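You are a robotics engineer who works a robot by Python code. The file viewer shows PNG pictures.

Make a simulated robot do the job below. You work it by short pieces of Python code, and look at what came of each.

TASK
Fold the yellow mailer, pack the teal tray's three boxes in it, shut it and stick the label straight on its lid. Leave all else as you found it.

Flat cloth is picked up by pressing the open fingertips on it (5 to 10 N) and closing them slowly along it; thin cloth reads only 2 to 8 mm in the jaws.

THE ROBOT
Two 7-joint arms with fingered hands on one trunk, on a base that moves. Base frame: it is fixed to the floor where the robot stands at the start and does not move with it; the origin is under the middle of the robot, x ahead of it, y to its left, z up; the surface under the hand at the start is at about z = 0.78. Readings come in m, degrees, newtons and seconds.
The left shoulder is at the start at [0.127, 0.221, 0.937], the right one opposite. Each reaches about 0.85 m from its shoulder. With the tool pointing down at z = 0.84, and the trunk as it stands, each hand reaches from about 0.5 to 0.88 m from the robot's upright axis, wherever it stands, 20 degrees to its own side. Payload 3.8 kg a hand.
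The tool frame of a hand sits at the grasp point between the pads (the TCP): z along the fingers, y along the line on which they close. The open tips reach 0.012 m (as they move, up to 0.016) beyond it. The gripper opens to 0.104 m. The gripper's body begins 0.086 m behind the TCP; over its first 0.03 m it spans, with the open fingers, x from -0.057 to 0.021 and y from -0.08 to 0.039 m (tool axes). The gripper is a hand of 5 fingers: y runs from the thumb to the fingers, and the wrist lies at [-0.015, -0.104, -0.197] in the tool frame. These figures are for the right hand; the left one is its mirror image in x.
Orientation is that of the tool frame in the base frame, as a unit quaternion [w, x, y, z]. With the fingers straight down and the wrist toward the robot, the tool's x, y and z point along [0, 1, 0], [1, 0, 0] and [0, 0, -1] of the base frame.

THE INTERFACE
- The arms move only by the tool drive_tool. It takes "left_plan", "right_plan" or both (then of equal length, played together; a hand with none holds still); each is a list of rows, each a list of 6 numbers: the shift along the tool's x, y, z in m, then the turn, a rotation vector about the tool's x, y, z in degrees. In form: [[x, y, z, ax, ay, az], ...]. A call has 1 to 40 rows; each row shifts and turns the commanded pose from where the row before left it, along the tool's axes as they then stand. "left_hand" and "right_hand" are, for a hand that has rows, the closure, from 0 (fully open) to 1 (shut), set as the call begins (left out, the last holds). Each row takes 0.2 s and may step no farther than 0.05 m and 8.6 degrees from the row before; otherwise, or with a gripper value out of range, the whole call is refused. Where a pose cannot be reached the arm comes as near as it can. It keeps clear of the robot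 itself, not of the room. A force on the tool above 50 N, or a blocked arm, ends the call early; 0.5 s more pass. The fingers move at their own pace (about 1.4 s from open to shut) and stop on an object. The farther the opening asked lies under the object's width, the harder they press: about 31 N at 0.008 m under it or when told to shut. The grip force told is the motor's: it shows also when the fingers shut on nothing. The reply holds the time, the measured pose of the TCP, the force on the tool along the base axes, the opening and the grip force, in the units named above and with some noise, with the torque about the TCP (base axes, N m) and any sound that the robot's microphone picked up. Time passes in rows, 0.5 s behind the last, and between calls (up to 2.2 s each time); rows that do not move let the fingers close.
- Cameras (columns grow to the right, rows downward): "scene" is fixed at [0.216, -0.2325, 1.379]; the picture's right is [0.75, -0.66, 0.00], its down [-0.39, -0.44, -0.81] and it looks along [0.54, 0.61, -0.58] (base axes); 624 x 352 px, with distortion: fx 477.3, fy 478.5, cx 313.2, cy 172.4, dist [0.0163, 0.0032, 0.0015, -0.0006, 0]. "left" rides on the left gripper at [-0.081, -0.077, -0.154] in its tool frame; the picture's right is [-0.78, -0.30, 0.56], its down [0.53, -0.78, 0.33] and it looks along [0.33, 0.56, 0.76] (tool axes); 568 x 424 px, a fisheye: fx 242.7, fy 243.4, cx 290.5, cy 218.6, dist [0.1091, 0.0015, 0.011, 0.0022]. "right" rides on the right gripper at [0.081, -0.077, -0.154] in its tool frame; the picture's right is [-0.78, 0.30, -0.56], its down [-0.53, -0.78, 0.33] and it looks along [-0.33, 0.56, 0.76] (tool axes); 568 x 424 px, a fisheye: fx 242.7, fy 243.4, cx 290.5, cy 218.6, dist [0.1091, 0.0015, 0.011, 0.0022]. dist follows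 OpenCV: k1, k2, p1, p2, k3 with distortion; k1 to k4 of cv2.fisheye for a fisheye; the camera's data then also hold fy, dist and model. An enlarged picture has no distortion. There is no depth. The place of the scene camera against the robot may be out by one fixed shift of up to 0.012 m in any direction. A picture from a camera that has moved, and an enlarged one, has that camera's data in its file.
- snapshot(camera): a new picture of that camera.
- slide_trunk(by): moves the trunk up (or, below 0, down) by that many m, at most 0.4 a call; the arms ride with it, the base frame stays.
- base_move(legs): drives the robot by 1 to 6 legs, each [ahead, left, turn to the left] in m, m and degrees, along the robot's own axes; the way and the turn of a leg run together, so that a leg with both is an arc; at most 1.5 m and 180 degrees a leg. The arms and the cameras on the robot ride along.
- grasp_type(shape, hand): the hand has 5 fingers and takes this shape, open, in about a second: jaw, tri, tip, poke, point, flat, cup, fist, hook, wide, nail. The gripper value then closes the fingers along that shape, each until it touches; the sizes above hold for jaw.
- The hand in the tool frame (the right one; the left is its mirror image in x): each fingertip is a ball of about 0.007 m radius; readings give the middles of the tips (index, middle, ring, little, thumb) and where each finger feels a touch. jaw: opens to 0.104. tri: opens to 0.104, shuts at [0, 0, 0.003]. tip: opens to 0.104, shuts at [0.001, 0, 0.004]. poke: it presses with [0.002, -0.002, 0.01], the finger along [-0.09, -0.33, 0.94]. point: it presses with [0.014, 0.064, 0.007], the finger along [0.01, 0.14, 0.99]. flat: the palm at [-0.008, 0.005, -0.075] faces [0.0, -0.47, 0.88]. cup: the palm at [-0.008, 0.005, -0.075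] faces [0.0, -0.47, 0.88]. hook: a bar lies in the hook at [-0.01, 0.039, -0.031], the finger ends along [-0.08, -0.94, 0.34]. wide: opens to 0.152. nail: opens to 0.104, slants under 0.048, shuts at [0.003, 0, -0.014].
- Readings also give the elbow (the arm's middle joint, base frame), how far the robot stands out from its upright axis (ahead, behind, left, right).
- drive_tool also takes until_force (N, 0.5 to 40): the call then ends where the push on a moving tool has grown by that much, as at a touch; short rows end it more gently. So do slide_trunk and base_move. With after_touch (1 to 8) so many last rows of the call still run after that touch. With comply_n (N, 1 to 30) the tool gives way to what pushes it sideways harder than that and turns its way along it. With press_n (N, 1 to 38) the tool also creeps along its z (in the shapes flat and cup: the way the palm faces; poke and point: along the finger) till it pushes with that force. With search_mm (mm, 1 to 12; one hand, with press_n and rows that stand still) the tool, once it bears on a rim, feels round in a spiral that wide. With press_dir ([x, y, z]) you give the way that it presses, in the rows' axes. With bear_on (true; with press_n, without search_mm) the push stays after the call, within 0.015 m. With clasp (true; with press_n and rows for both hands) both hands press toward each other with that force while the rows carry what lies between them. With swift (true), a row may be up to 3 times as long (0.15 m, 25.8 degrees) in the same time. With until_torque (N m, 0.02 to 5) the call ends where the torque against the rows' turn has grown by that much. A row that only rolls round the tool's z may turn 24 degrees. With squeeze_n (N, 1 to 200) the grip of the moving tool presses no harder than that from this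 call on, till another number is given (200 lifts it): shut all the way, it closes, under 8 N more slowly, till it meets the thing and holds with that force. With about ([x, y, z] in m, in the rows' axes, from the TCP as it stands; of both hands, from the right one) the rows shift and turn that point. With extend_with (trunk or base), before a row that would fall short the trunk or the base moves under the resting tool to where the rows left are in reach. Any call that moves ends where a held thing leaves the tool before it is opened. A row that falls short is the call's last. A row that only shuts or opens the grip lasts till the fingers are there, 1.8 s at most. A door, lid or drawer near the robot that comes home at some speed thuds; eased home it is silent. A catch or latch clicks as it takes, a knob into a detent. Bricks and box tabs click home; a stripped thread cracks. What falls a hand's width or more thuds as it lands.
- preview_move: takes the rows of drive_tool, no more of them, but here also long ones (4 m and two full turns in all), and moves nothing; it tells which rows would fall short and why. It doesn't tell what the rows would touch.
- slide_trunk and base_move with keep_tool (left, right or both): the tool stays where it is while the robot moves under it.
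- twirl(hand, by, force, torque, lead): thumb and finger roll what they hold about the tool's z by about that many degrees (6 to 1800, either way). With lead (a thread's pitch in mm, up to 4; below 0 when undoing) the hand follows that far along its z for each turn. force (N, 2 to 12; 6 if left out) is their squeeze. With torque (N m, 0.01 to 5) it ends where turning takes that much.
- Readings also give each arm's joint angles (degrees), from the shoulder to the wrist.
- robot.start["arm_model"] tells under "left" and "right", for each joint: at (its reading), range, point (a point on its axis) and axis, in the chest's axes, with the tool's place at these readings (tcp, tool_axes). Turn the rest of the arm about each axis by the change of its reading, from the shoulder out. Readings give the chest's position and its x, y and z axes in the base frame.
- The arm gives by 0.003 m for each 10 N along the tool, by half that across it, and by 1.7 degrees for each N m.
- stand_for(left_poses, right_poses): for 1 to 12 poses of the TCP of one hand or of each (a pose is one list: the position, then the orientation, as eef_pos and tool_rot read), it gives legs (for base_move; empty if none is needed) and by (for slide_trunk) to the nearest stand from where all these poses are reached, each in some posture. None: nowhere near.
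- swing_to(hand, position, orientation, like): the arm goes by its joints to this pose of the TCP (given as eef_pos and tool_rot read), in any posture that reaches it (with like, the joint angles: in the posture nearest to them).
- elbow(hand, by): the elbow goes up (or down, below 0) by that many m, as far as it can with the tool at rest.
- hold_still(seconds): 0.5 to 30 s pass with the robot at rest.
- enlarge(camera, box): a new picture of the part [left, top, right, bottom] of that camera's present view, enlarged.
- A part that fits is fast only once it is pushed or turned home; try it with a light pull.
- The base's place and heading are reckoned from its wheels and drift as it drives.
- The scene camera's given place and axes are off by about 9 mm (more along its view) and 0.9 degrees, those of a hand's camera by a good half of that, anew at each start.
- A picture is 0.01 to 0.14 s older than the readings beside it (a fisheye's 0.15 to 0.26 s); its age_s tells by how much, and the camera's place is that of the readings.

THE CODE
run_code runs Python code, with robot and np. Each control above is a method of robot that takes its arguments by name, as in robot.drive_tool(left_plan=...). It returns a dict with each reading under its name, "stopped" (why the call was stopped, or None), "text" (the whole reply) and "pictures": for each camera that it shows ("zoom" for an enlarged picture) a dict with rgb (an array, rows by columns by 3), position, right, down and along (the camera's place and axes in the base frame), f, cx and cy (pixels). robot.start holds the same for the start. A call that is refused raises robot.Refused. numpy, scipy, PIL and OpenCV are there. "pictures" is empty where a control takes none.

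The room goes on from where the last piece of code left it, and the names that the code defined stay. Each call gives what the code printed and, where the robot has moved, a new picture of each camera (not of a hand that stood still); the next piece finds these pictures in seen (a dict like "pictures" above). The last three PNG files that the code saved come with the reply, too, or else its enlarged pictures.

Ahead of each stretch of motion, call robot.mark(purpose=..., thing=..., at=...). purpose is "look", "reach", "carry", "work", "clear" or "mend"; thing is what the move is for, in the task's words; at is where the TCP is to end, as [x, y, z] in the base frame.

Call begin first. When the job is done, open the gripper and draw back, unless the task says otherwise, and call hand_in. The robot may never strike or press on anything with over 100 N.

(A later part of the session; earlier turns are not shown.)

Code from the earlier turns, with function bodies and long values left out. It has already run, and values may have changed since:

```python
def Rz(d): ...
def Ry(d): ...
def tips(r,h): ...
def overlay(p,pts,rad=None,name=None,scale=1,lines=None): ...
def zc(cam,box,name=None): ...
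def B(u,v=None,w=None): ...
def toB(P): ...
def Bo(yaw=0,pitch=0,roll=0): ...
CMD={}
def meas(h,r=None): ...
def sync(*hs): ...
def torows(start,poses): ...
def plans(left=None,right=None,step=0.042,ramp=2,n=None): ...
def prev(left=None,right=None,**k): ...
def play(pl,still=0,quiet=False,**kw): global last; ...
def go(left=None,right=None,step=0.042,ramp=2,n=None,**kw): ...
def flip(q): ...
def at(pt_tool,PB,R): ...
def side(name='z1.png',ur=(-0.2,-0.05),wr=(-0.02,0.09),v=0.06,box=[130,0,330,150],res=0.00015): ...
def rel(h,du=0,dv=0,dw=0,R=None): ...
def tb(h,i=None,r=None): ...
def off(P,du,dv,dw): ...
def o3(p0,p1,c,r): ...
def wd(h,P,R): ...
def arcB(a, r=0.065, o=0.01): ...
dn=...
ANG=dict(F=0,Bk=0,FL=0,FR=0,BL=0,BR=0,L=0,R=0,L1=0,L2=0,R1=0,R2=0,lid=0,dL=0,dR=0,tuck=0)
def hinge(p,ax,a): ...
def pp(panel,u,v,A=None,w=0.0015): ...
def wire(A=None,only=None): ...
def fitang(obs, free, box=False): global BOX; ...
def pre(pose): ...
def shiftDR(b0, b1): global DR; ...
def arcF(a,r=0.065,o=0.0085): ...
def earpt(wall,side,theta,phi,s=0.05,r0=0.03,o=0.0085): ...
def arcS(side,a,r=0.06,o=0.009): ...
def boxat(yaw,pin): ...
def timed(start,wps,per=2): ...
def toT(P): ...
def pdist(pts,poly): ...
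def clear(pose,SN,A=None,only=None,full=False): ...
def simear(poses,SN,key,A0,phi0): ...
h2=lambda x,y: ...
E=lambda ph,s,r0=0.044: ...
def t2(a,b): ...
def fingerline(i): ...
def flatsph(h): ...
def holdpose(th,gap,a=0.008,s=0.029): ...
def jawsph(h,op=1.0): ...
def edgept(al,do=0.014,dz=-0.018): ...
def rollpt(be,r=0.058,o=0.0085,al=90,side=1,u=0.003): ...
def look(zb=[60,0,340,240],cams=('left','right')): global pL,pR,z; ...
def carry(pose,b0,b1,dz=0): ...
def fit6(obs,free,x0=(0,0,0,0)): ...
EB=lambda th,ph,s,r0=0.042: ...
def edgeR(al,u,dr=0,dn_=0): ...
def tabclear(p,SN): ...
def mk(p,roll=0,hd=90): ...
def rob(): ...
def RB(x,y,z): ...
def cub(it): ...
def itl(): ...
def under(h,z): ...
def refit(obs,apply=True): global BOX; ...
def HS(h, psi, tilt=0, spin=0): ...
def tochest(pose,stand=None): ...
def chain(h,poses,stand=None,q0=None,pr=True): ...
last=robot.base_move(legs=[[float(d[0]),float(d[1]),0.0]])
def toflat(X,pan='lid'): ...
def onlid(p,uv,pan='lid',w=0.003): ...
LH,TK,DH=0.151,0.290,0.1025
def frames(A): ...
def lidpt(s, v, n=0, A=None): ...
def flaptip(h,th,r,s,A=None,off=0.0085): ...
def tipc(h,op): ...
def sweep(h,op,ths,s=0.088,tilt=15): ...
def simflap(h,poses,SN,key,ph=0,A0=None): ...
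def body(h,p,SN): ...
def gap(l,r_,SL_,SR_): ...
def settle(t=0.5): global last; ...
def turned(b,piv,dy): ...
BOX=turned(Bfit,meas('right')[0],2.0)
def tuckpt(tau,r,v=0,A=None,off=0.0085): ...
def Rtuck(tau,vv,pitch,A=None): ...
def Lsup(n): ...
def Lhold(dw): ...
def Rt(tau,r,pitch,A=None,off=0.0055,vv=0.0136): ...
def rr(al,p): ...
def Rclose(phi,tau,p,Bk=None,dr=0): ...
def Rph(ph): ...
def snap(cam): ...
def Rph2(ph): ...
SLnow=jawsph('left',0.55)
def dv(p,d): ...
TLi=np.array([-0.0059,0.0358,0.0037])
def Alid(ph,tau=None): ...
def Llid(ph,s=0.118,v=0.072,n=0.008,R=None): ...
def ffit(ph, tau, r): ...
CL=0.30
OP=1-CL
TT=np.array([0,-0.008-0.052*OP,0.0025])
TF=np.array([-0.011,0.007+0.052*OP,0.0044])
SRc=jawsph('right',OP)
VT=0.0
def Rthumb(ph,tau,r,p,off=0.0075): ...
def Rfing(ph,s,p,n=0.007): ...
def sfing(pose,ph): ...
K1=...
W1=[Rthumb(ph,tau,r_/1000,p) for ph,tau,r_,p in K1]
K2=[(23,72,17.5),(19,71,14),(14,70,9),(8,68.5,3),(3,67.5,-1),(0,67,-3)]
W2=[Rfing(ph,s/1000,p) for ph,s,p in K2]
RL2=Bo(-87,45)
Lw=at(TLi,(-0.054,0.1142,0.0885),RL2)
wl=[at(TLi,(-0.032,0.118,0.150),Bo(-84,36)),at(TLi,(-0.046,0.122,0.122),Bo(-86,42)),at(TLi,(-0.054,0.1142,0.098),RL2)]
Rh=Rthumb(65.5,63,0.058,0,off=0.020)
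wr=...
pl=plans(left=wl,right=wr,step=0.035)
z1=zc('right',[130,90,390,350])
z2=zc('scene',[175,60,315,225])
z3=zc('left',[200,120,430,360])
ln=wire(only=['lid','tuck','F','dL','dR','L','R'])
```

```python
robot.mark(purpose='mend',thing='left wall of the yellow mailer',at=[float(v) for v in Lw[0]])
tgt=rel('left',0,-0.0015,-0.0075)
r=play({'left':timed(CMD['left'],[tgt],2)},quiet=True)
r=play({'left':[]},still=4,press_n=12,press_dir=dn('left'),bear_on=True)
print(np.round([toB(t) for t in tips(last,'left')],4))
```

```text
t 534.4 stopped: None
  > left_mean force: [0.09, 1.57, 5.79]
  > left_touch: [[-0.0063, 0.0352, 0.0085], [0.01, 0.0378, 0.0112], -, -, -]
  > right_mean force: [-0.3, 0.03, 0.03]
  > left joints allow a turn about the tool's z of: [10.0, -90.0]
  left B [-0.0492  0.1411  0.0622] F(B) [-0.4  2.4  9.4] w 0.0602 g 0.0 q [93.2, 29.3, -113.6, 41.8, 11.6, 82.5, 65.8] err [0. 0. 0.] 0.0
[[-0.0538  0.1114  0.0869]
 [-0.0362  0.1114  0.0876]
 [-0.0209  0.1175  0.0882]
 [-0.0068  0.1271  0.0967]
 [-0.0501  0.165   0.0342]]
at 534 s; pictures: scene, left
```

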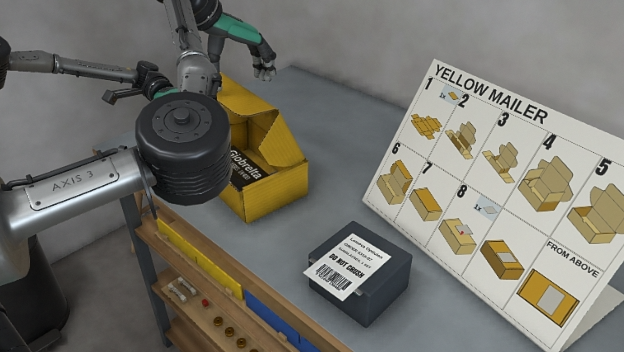

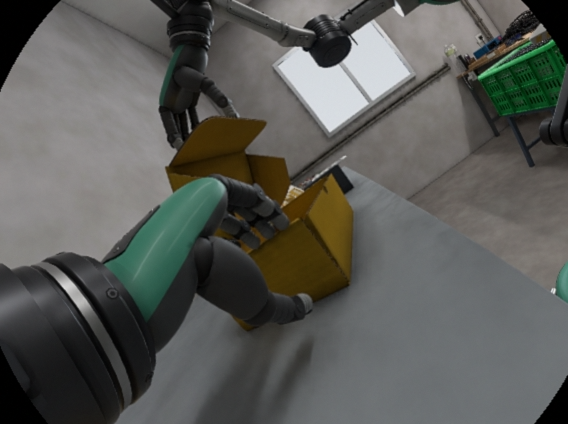

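```python
z1=zc('right',[80,200,200,330]); z2=zc('scene',[175,60,315,225]); z3=zc('left',[200,120,430,360])
ln=wire(only=['lid','tuck','F','L','L2','R'])
overlay(z1,tips(last,'left')[:3],rad=0.007,scale=2,lines=ln,name='a.png'); overlay(z2,[],scale=2,lines=ln,name='b.png'); print(toB(z1['position']))
```

```text
[-0.0723  0.0807  0.3843]
at 534 s; pictures: a.png, b.png
```

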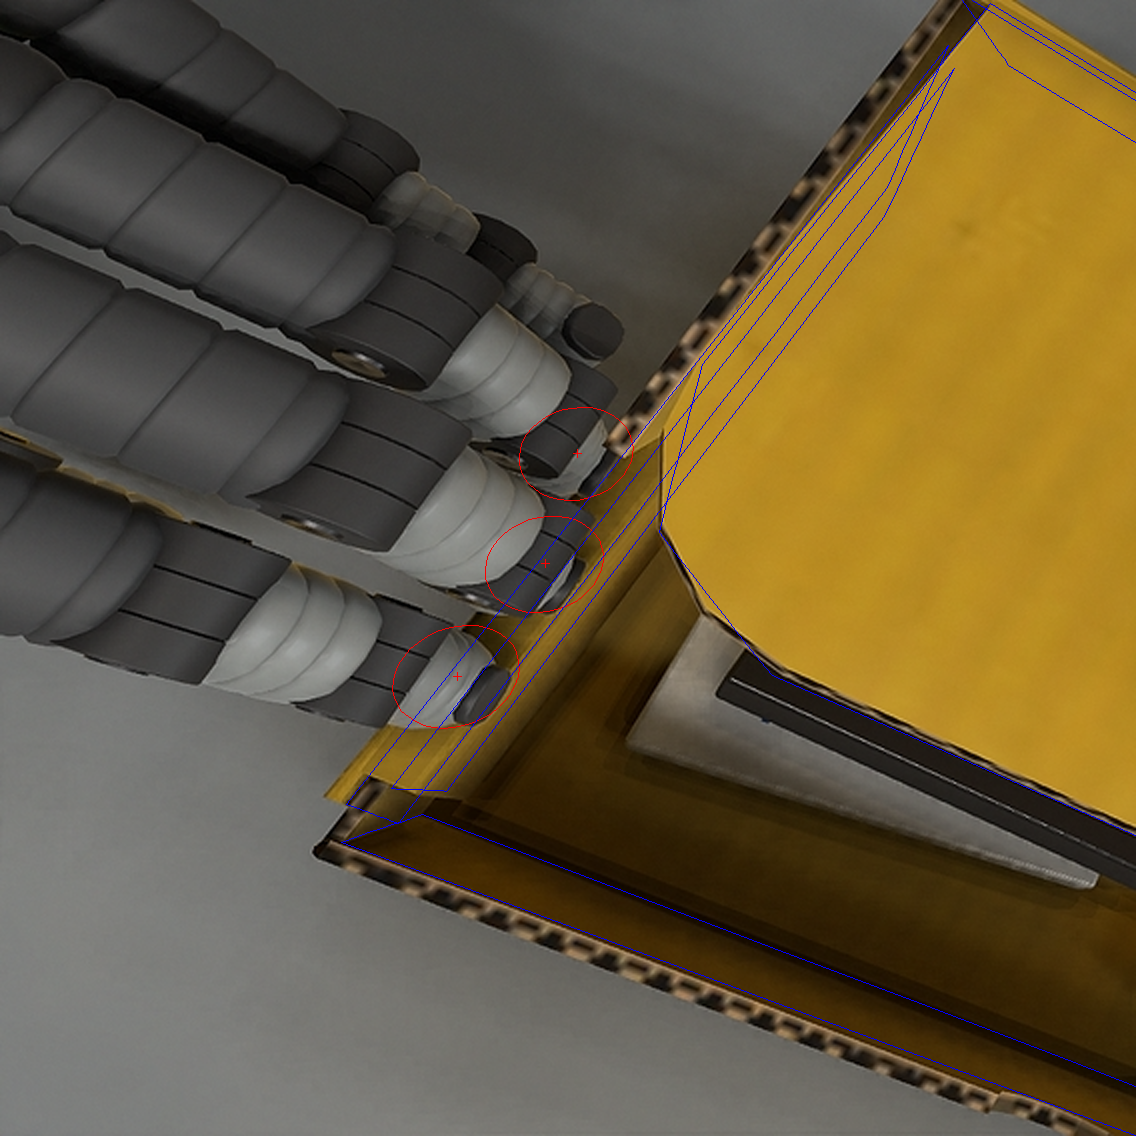

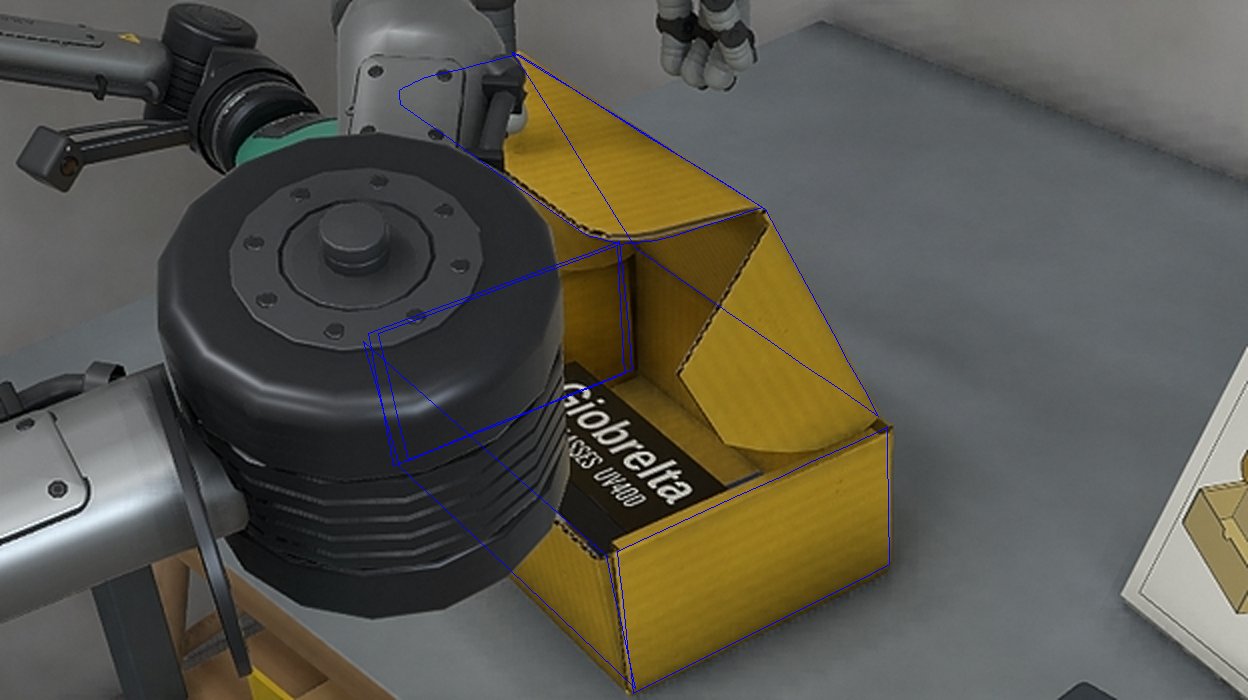

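```python
wps=W1[:4]+[Rthumb(48,96,0.053,1.0)]
robot.mark(purpose='work',thing='tuck flap and lid of the yellow mailer',at=[float(v) for v in wps[-1][0]])
r=go(right=wps,step=0.008,still=2)
print(np.round([toB(t) for t in tips(last,'right')],4))
ANG['lid']=180-48-ANG['Bk']; ANG['tuck']=96; ANG['dL']=ANG['dR']=87
z1=zc('right',[100,130,360,390]); z2=zc('scene',[175,60,315,225]); z3=zc('left',[130,70,380,320])
ln=wire(only=['lid','tuck','F','dL','dR'])
overlay(z1,[],scale=2,lines=ln,name='a.png'); overlay(z2,[],scale=2,lines=ln,name='b.png'); overlay(z3,[],scale=2,lines=ln,name='c.png');
```

```text
t 537.9 stopped: None
  > left_mean force: [0.48, -0.39, 12.11]
  > left_touch: [[-0.0059, 0.0322, 0.0079], [0.009, 0.0353, 0.0108], -, -, -]
  > right_mean force: [-1.42, 0.41, 1.84]
  > right_touch: [-, -, -, -, [0.0, -0.0399, 0.008]]
  > right joints allow a turn about the tool's z of: [90.0, -130.0]
  right B [-0.0126 -0.0009  0.1547] F(B) [-2.2  0.3  1.5] w 0.0758 g 0.1 q [97.4, 25.9, -76.5, 92.4, 49.5, -89.8, 70.7] err [-0.1 -0.9  1.7] 0.2
[[ 0.0303  0.0051  0.1512]
 [ 0.03   -0.0132  0.1516]
 [ 0.0314 -0.0282  0.1557]
 [ 0.0324 -0.0436  0.1683]
 [-0.0582 -0.0012  0.1507]]
at 538 s; pictures: scene, right, a.png, b.png, c.png
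```

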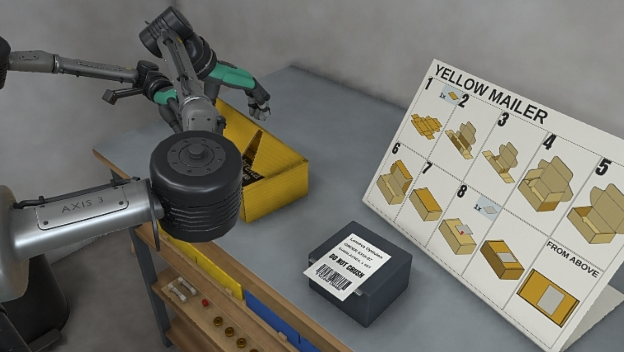

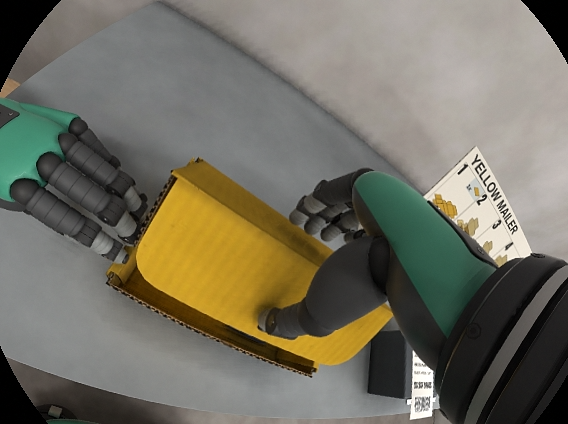

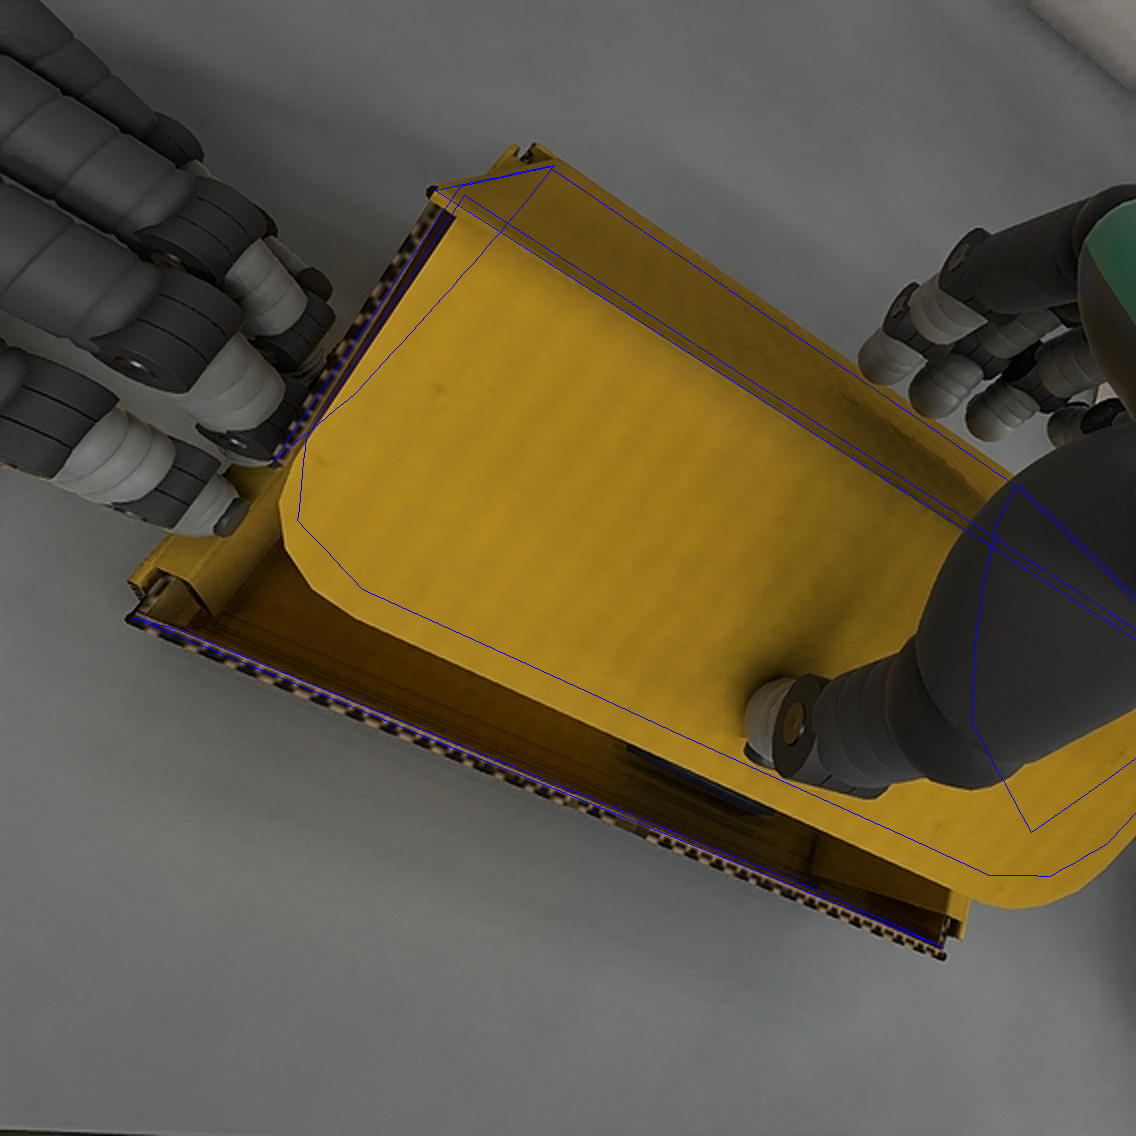

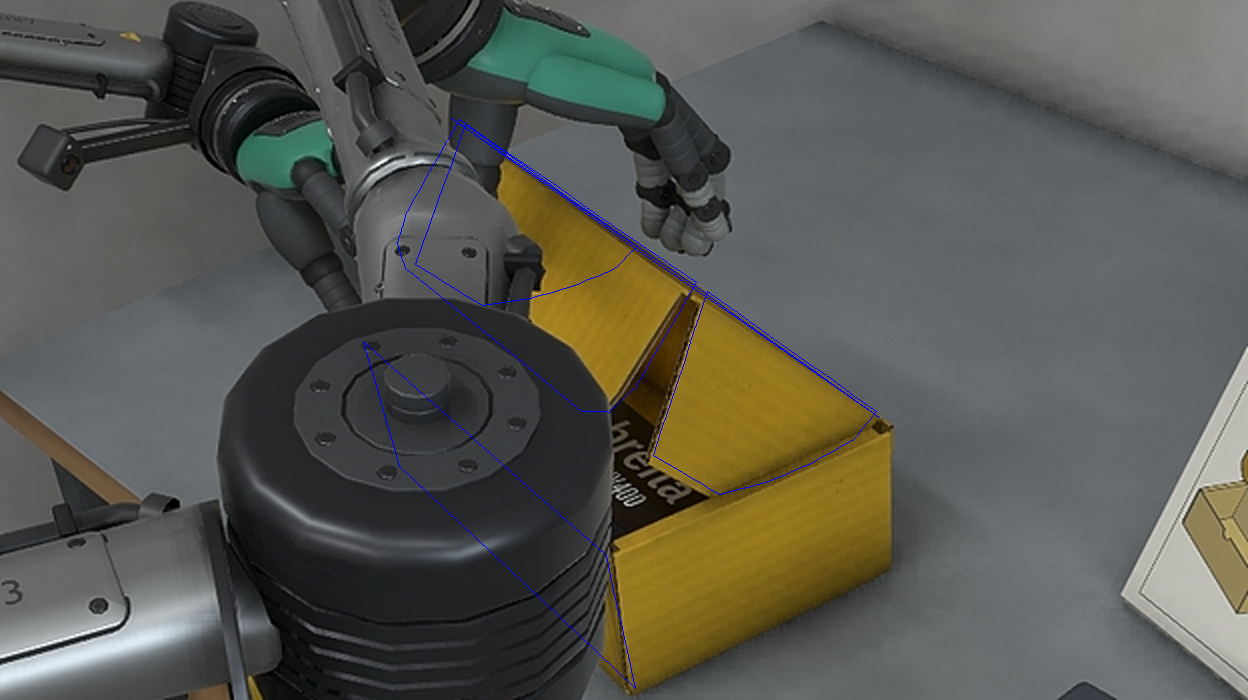

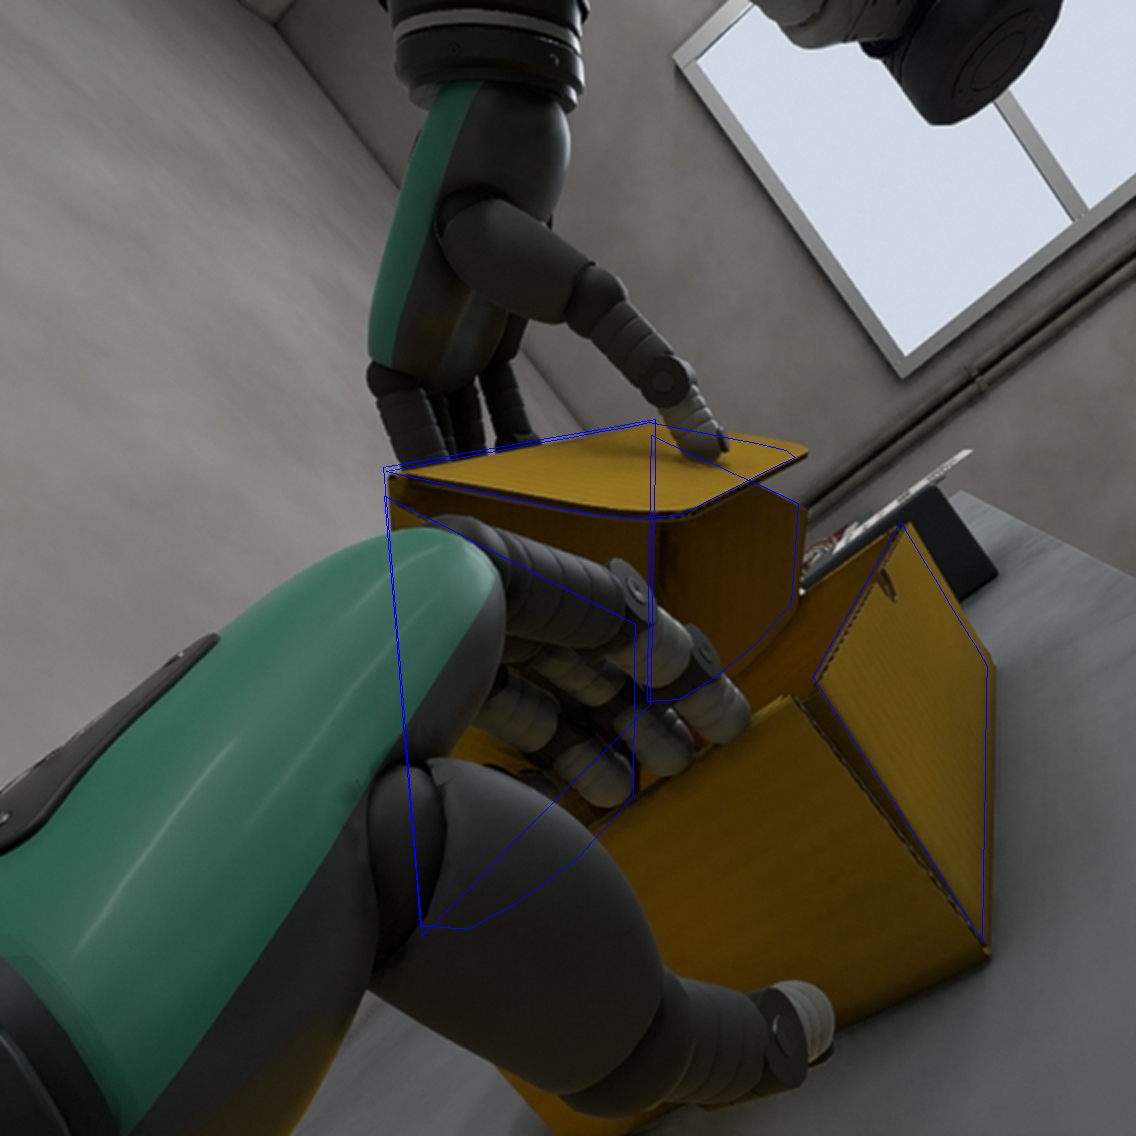

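```python
fitang([(z1,h2(431,191),'lid',290,102.5),(z1,h2(357,619),'tuck',362,78),(z3,h2(387,478),'lid',290,102.5),(z3,h2(692,511),'tuck',362,78),(z2,h2(693,293),'lid',290,-102.5)],['lid','tuck'])
phn=180-ANG['lid']-ANG['Bk']; print(phn, clear(meas('right'),SRc,None,only=['tuck']),clear(meas('right'),SRc,None,only=['lid']), sfing(meas('right'),phn))
print(tuckpt(ANG['tuck'],0.072,0,None,0.0015))
```

```text
{'lid': 47.0, 'tuck': 93.2} [] res mm [1.9 2.6 2.6 1.4 0.5]
47.05364982834995 ('tuck', -2.2, 'T0.0', [339, -1, -6]) ('lid', 5.7, 'M0.0', [234, -12, -13]) (np.float64(0.083), np.float64(0.0139))
[-0.0685  0.      0.1316]
at 538 s; pictures: none, as the robot has not moved
```

```python
def Rboth(ph,tau,r=0.049,n=0.0065,off=0.0065):
    ps=np.arange(-15,30,0.25); e=[abs(sfing(Rthumb(ph,tau,r,p,off),ph)[1]-n) for p in ps]; p=ps[int(np.argmin(e))]
    return Rthumb(ph,tau,r,p,off),p
for ph,tau in [(46.5,97),(46,101),(42,103),(38,104),(30,104),(25,104)]:
    w,p=Rboth(ph,tau); print(ph,tau,p,sfing(w,ph),np.round(toB(w[0]+w[1]@TT),4),np.round(tuckpt(tau,0.072,0,Alid(ph),0.0015),3))
wps=[Rboth(46.5,97,n=0.009)[0],Rboth(46,101.5)[0]]
r=go(right=wps,step=0.004,still=2)
print(np.round([toB(t) for t in tips(last,'right')],4))
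ANG['lid']=180-46-ANG['Bk']; ANG['tuck']=100
z1=zc('right',[100,130,360,390]); z3=zc('left',[130,70,380,320])
ln=wire(only=['lid','tuck','F','dL','dR'])
overlay(z1,[],scale=2,lines=ln,name='a.png');  overlay(z3,[],scale=2,lines=ln,name='c.png');
```

```text
46.5 97 -5.75 (np.float64(0.0717), np.float64(0.0064)) [-0.0547  0.      0.1479] [-0.065  0.     0.127]
46 101 -5.25 (np.float64(0.0683), np.float64(0.0065)) [-0.0528  0.      0.1444] [-0.062  0.     0.123]
42 103 -1.5 (np.float64(0.0663), np.float64(0.0064)) [-0.0556  0.      0.1341] [-0.062  0.     0.112]
38 104 2.5 (np.float64(0.0655), np.float64(0.0065)) [-0.0582 -0.      0.1243] [-0.063  0.     0.101]
30 104 10.5 (np.float64(0.0655), np.float64(0.0065)) [-0.063 -0.     0.105] [-0.064  0.     0.081]
25 104 15.5 (np.float64(0.0655), np.float64(0.0065)) [-0.0645 -0.      0.0927] [-0.064  0.     0.069]
t 541.0 stopped: None
  > left_mean force: [0.21, -0.31, 12.66]
  > left_touch: [[-0.0053, 0.0319, 0.0084], [0.0102, 0.0353, 0.0122], -, -, -]
  > right_mean force: [-1.28, 0.25, 2.2]
  > right_touch: [[0.0063, 0.0378, 0.0089], [-0.0112, 0.0396, 0.0101], [-0.0285, 0.0343, 0.0055], -, [0.0, -0.0362, 0.0055]]
  > right joints allow a turn about the tool's z of: [80.0, -120.0]
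  right B [-0.0092 -0.0004  0.1448] F(B) [-0.6 -0.1  2.5] w 0.0693 g 2.3 q [96.7, 24.1, -75.1, 86.5, 53.9, -90.0, 66.8] err [-1.2 -0.4  2.3] 0.5
[[ 0.0323  0.0056  0.1373]
 [ 0.0323 -0.0111  0.1374]
 [ 0.0286 -0.0284  0.1419]
 [ 0.0312 -0.0432  0.1522]
 [-0.0511 -0.0003  0.1462]]
at 541 s; pictures: scene, right, a.png, c.png
```

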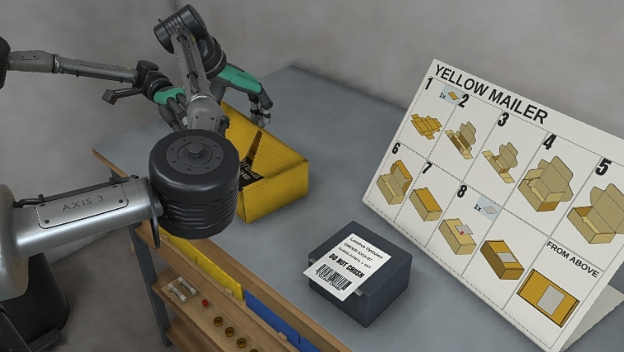

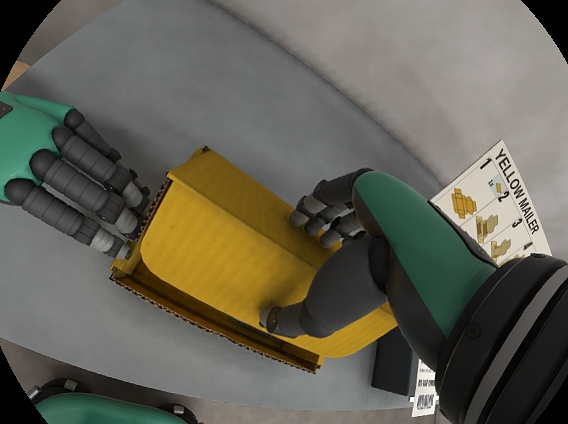

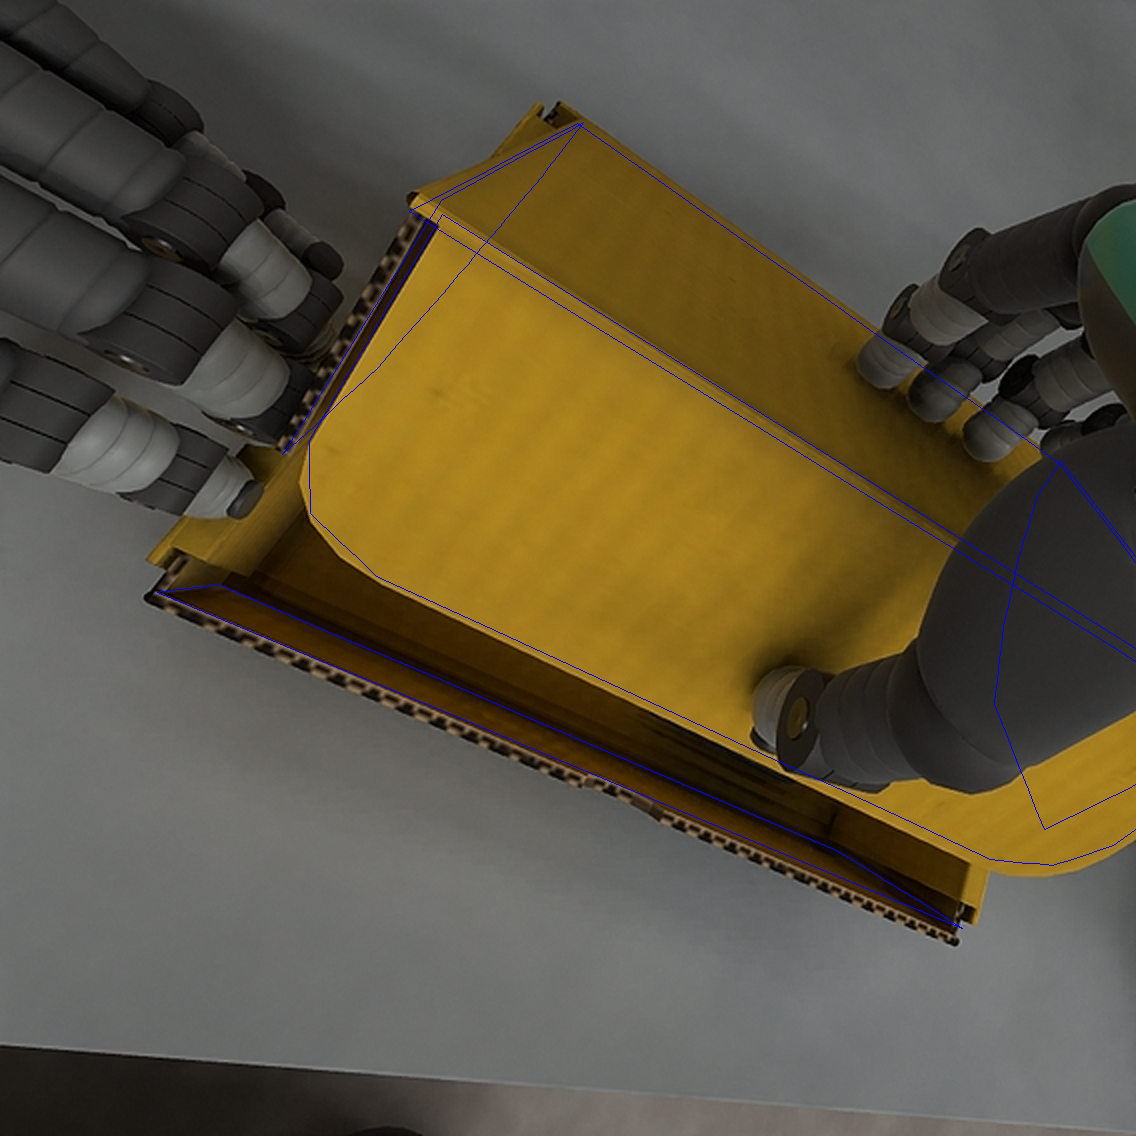

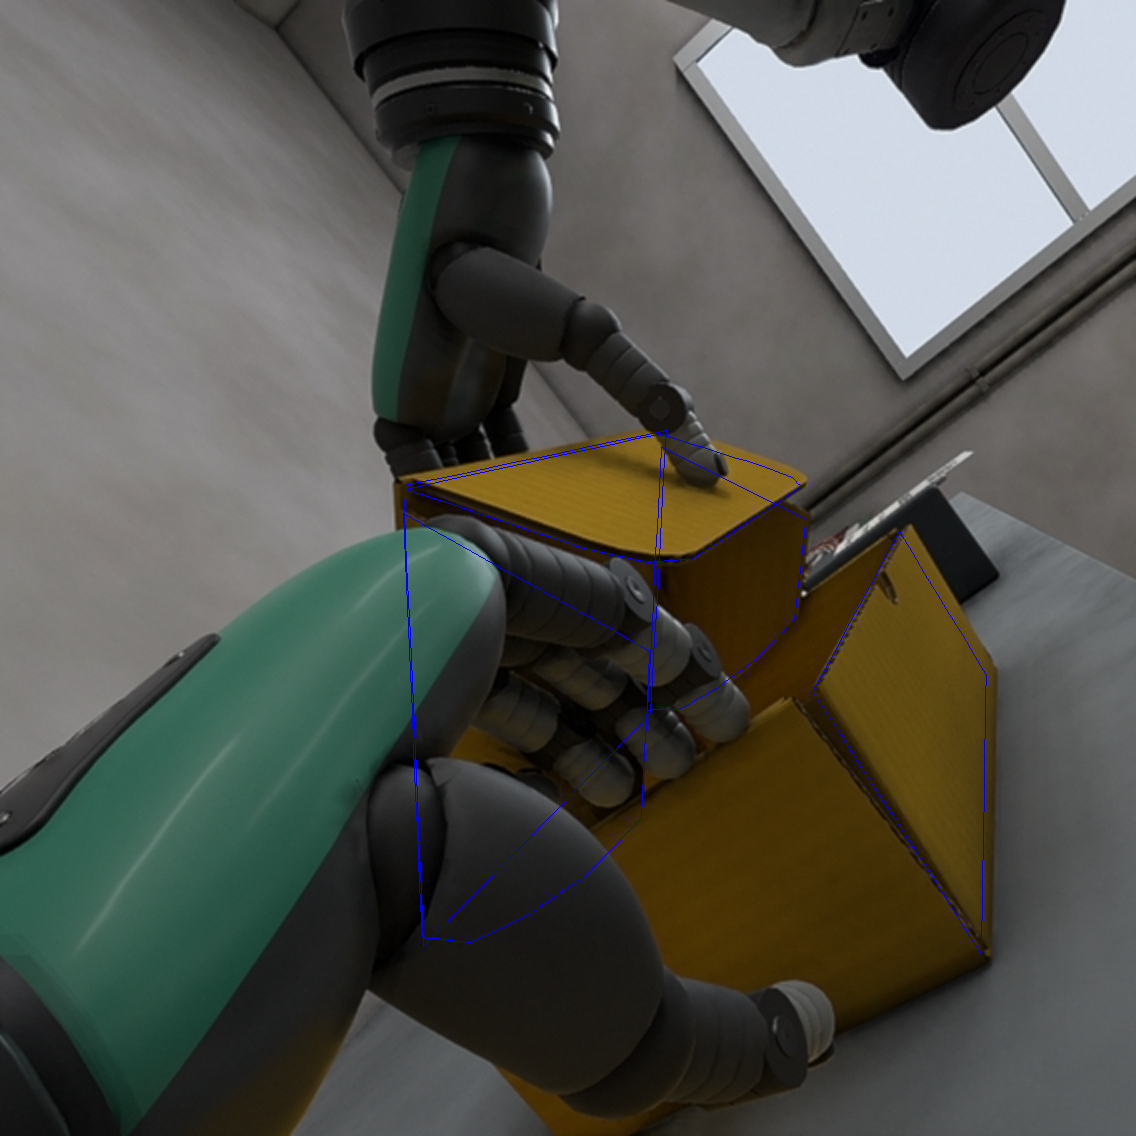

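```python
def swing(pose,deg):
    H=B(0.078,0,0.0807); Rr=Rz(BOX['yaw'])@Ry(-deg)@Rz(-BOX['yaw']); return (H+Rr@(pose[0]-H),Rr@pose[1])
R47=CMD['right']
print(toB(R47[0]),toB(swing(R47,14)[0]))
sync('left')
L0=CMD['left']
lp=[dv(L0,d) for d in [(0,0,0.005),(0,0.001,0.010),(0,0.006,0.014),(0,0.016,0.019),(0.002,0.028,0.026),(0.004,0.040,0.034),(0.006,0.049,0.041),(0.007,0.054,0.046),(0.007,0.056,0.048),(0.007,0.056,0.048),(0.007,0.056,0.048)]]
rp=[R47]*4+[swing(R47,d) for d in (1.2,3.4,6,8.6,11,13,14)]
r=robot.preview_move(left_plan=torows(CMD['left'],lp),right_plan=torows(CMD['right'],rp)); print(r['text'])
```

```text
[-0.008   0.      0.1425] [-0.0204  0.      0.1199]
every row is in reach
left fingertips at the last pose, as now bent (base frame): [[0.623, 0.615, 0.907], [0.64, 0.614, 0.907], [0.657, 0.617, 0.91], [0.671, 0.624, 0.917], [0.631, 0.667, 0.856]]
right fingertips at the last pose, as now bent (base frame): [[0.68, 0.448, 0.903], [0.679, 0.431, 0.903], [0.673, 0.415, 0.906], [0.671, 0.4, 0.918], [0.597, 0.449, 0.891]]
at 541 s; pictures: scene
```

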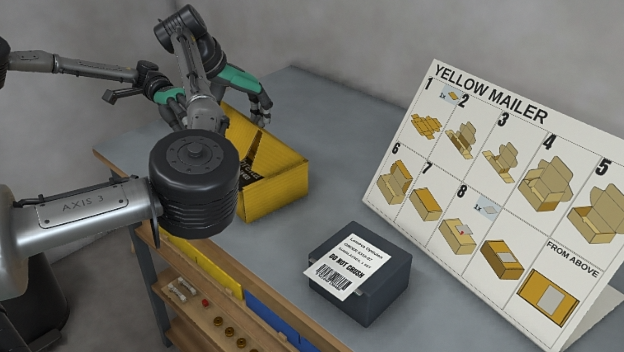

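```python
robot.mark(purpose='work',thing='lid of the yellow mailer',at=[float(v) for v in rp[-1][0]])
r=play({'left':lp,'right':rp},still=2)
print(np.round([toB(t) for t in tips(last,'right')],4))
ANG['lid']=180-33-ANG['Bk']; ANG['tuck']=101
z1=zc('right',[100,130,360,390]); z2=zc('scene',[175,60,315,225]); z3=zc('left',[180,120,400,340])
ln=wire(only=['lid','tuck','F','dL','dR'])
overlay(z1,[],scale=2,lines=ln,name='a.png'); overlay(z2,[],scale=2,lines=ln,name='b.png'); overlay(z3,[],scale=2,lines=ln,name='c.png');
```

```text
t 544.1 stopped: None
  > left_mean force: [-0.11, 0.26, 0.03]
  > right_mean force: [-1.79, 0.29, 2.64]
  > right_touch: [-, [-0.0109, 0.0375, 0.0095], -, -, [0.0003, -0.0409, 0.0062]]
  > left joints allow a turn about the tool's z of: [0.0, -90.0]
  > right joints allow a turn about the tool's z of: [120.0, -160.0]
  left B [-0.044   0.1954  0.1037] F(B) [0.5 1.  0.2] w 0.0562 g 0.1 q [96.3, 29.7, -112.8, 32.7, 9.9, 92.0, 71.0] err [-1.  -0.9 -8.2] 1.3
  right B [-0.0207  0.      0.1216] F(B) [-2.3 -0.4  2.8] w 0.0724 g 0.4 q [94.1, 29.1, -81.2, 101.2, 38.7, -87.0, 78.9] err [-0.3  0.   1.7] 0.3
[[ 0.0214  0.0058  0.1241]
 [ 0.0198 -0.0119  0.1236]
 [ 0.0155 -0.0288  0.1276]
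 [ 0.0151 -0.0438  0.1391]
 [-0.0653  0.0001  0.1113]]
at 544 s; pictures: scene, right, left, a.png, b.png, c.png
```

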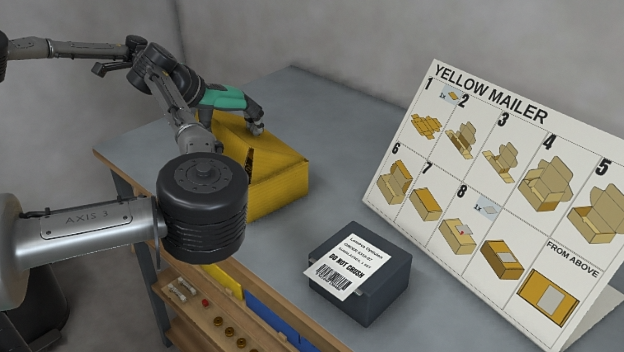

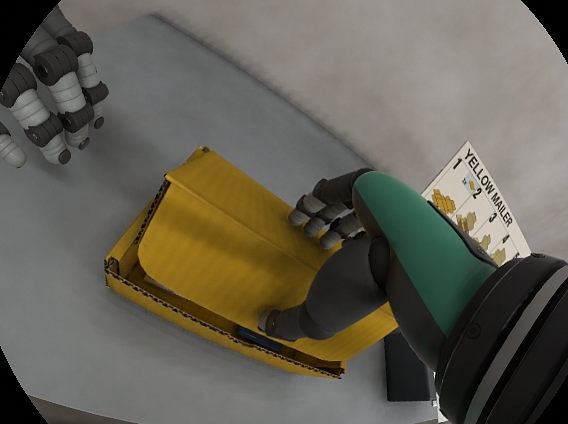

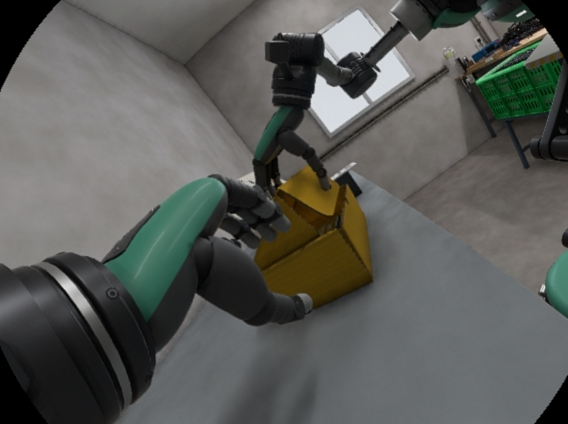

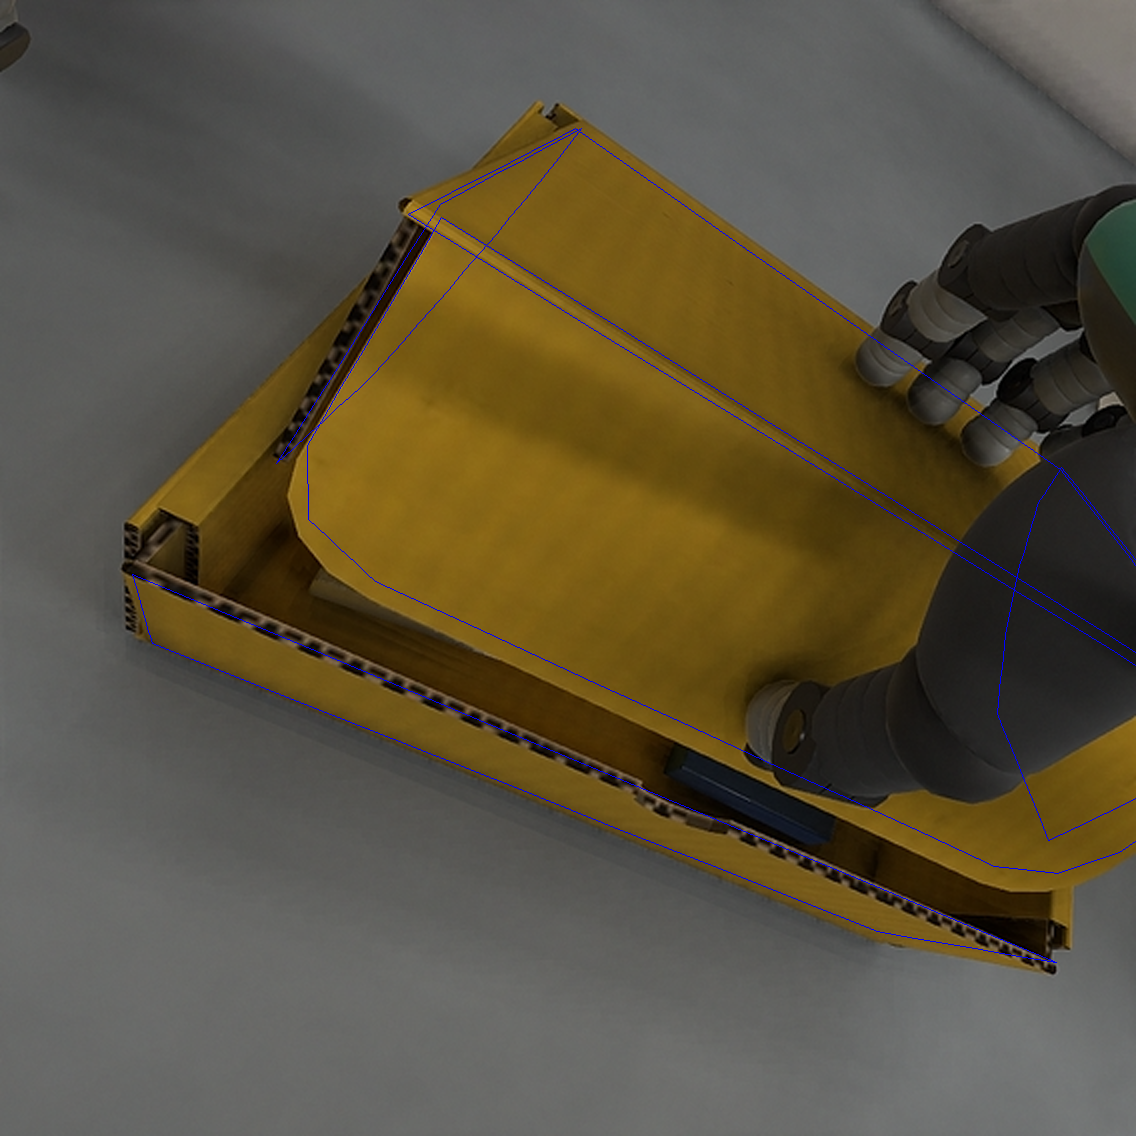

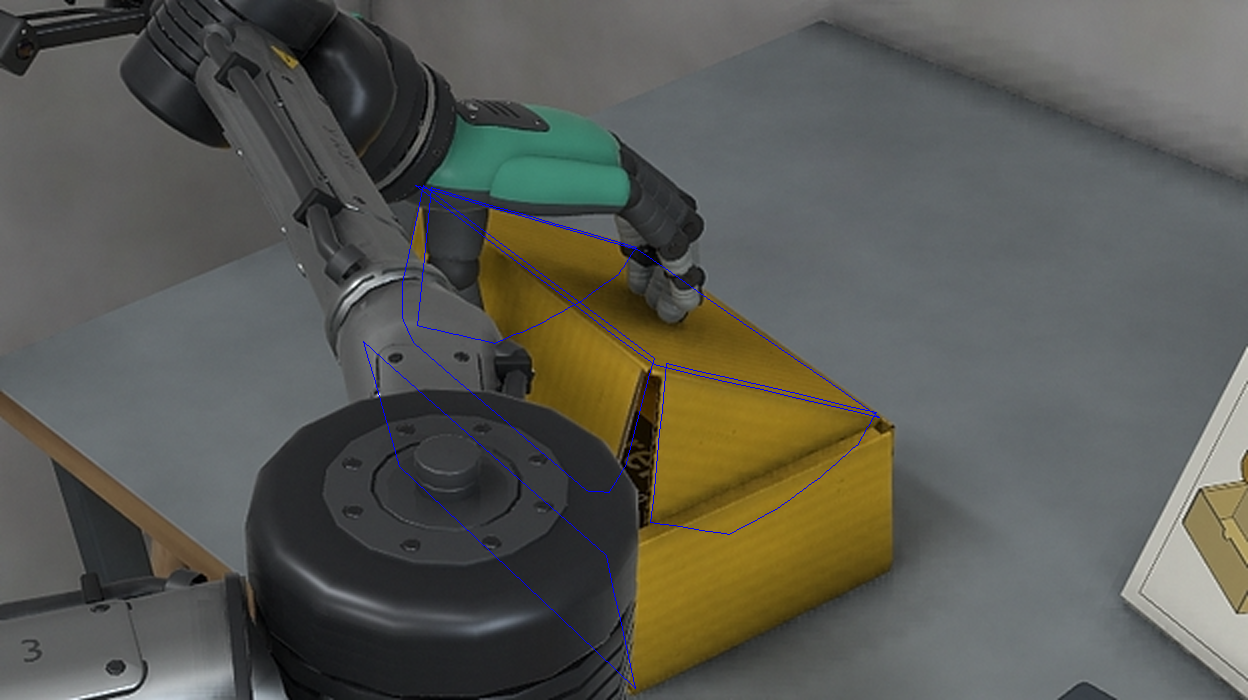

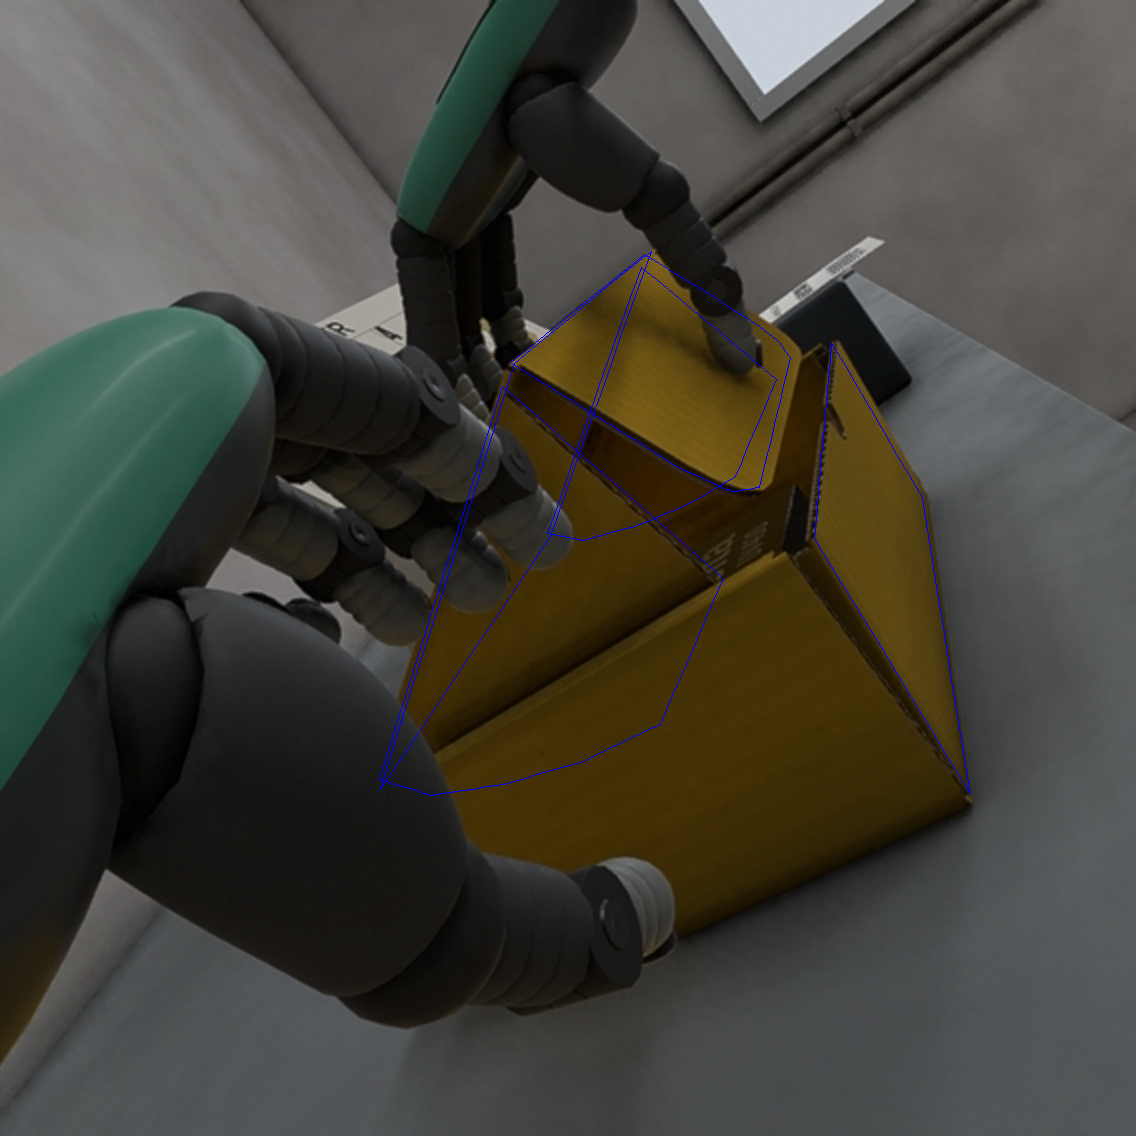

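```python
TFm=np.array(last['right_fingertips'][1]); TTm=np.array(last['right_fingertips'][4])
def Rdown(deg,pitch):
    p=swing(R47,deg); X=p[0]+p[1]@TFm; p0=-5.25+deg
    ph=47-deg; roll=0.007*np.radians(p0-pitch)
    X=X+Rz(BOX['yaw'])@np.array([np.cos(np.radians(ph)),0,-np.sin(np.radians(ph))])*roll
    R=Bo(0,pitch); return (X-R@TFm,R)
KD=[(17,11.75),(20,14.75),(22.5,16.5),(25,15.5),(28,13),(33,8.5),(39,3),(43,-0.5),(46,-3)]
wps=[Rdown(*k) for k in KD]
for w,k in zip(wps,KD):
    A=Alid(47-k[0],95); print(47-k[0],np.round(toB(w[0]+w[1]@TFm),4),np.round(toB(w[0]+w[1]@TTm),4),clear(w,SRc,A,only=['F'])[1],clear(w,SRc,A,only=['tuck'])[1],np.round(tuckpt(98,0.072,0,A,0.0015),3))
```

```text
30 [ 0.018  -0.0119  0.1187] [-0.0664  0.0001  0.1021] 18.9 -8.0 [-0.072  0.     0.084]
27 [ 0.016  -0.0119  0.1156] [-0.0674  0.0001  0.0945] 11.7 -8.0 [-0.072  0.     0.076]
24.5 [ 0.0147 -0.0119  0.1128] [-0.068   0.0001  0.0892] 7.0 -8.0 [-0.071  0.     0.07 ]
22 [ 0.0137 -0.0119  0.1098] [-0.0694  0.0001  0.0877] 5.0 -6.2 [-0.071  0.     0.063]
19 [ 0.0129 -0.0119  0.1062] [-0.0711  0.0001  0.0877] 4.0 -3.0 [-0.069  0.     0.056]
14 [ 0.0121 -0.0119  0.1002] [-0.0731  0.0001  0.0883] 3.5 0.8 [-0.067  0.     0.043]
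8 [ 0.0118 -0.0119  0.093 ] [-0.0741  0.0001  0.0894] 4.0 2.4 [-0.062  0.     0.028]
4 [ 0.012  -0.0119  0.0882] [-0.074   0.0001  0.0899] 4.6 1.7 [-0.058  0.     0.019]
1 [ 0.0124 -0.0119  0.0848] [-0.0735  0.0001  0.0902] 5.0 4.1 [-0.055  0.     0.012]
at 544 s; pictures: none, as the robot has not moved
```

```python
robot.mark(purpose='work',thing='lid of the yellow mailer',at=[float(v) for v in wps[-1][0]])
r=go(right=wps,step=0.006,until_force=9,still=2)
print(np.round([toB(t) for t in tips(last,'right')],4))
ANG['lid']=180-0-ANG['Bk']; ANG['tuck']=82
z1=zc('right',[100,130,360,390]); z2=zc('scene',[175,60,315,225]); z3=zc('left',[180,120,400,340])
ln=wire(only=['lid','F'])
overlay(z1,[],scale=2,lines=ln,name='a.png'); overlay(z2,[],scale=2,lines=ln,name='b.png'); overlay(z3,[],scale=2,lines=ln,name='c.png');
```

```text
t 550.6 stopped: None
  > left_mean force: [-0.17, 0.27, -0.05]
  > right_mean force: [-0.93, 0.66, 2.96]
  > right_touch: [-, [-0.0078, 0.0427, 0.0114], -, -, -]
  > right joints allow a turn about the tool's z of: [90.0, -130.0]
  right B [-0.0264 -0.0003  0.0929] F(B) [-0.3 -0.   1.8] w 0.0712 g 0.0 q [92.1, 26.8, -79.2, 93.8, 47.9, -87.1, 73.6] err [ 1.3 -0.3  1.8] 0.7
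[[ 0.0162  0.0056  0.0872]
 [ 0.0165 -0.012   0.0868]
 [ 0.0178 -0.0287  0.0912]
 [ 0.0196 -0.0434  0.1042]
 [-0.0705 -0.0007  0.0913]]
at 551 s; pictures: scene, right, a.png, b.png, c.png
```

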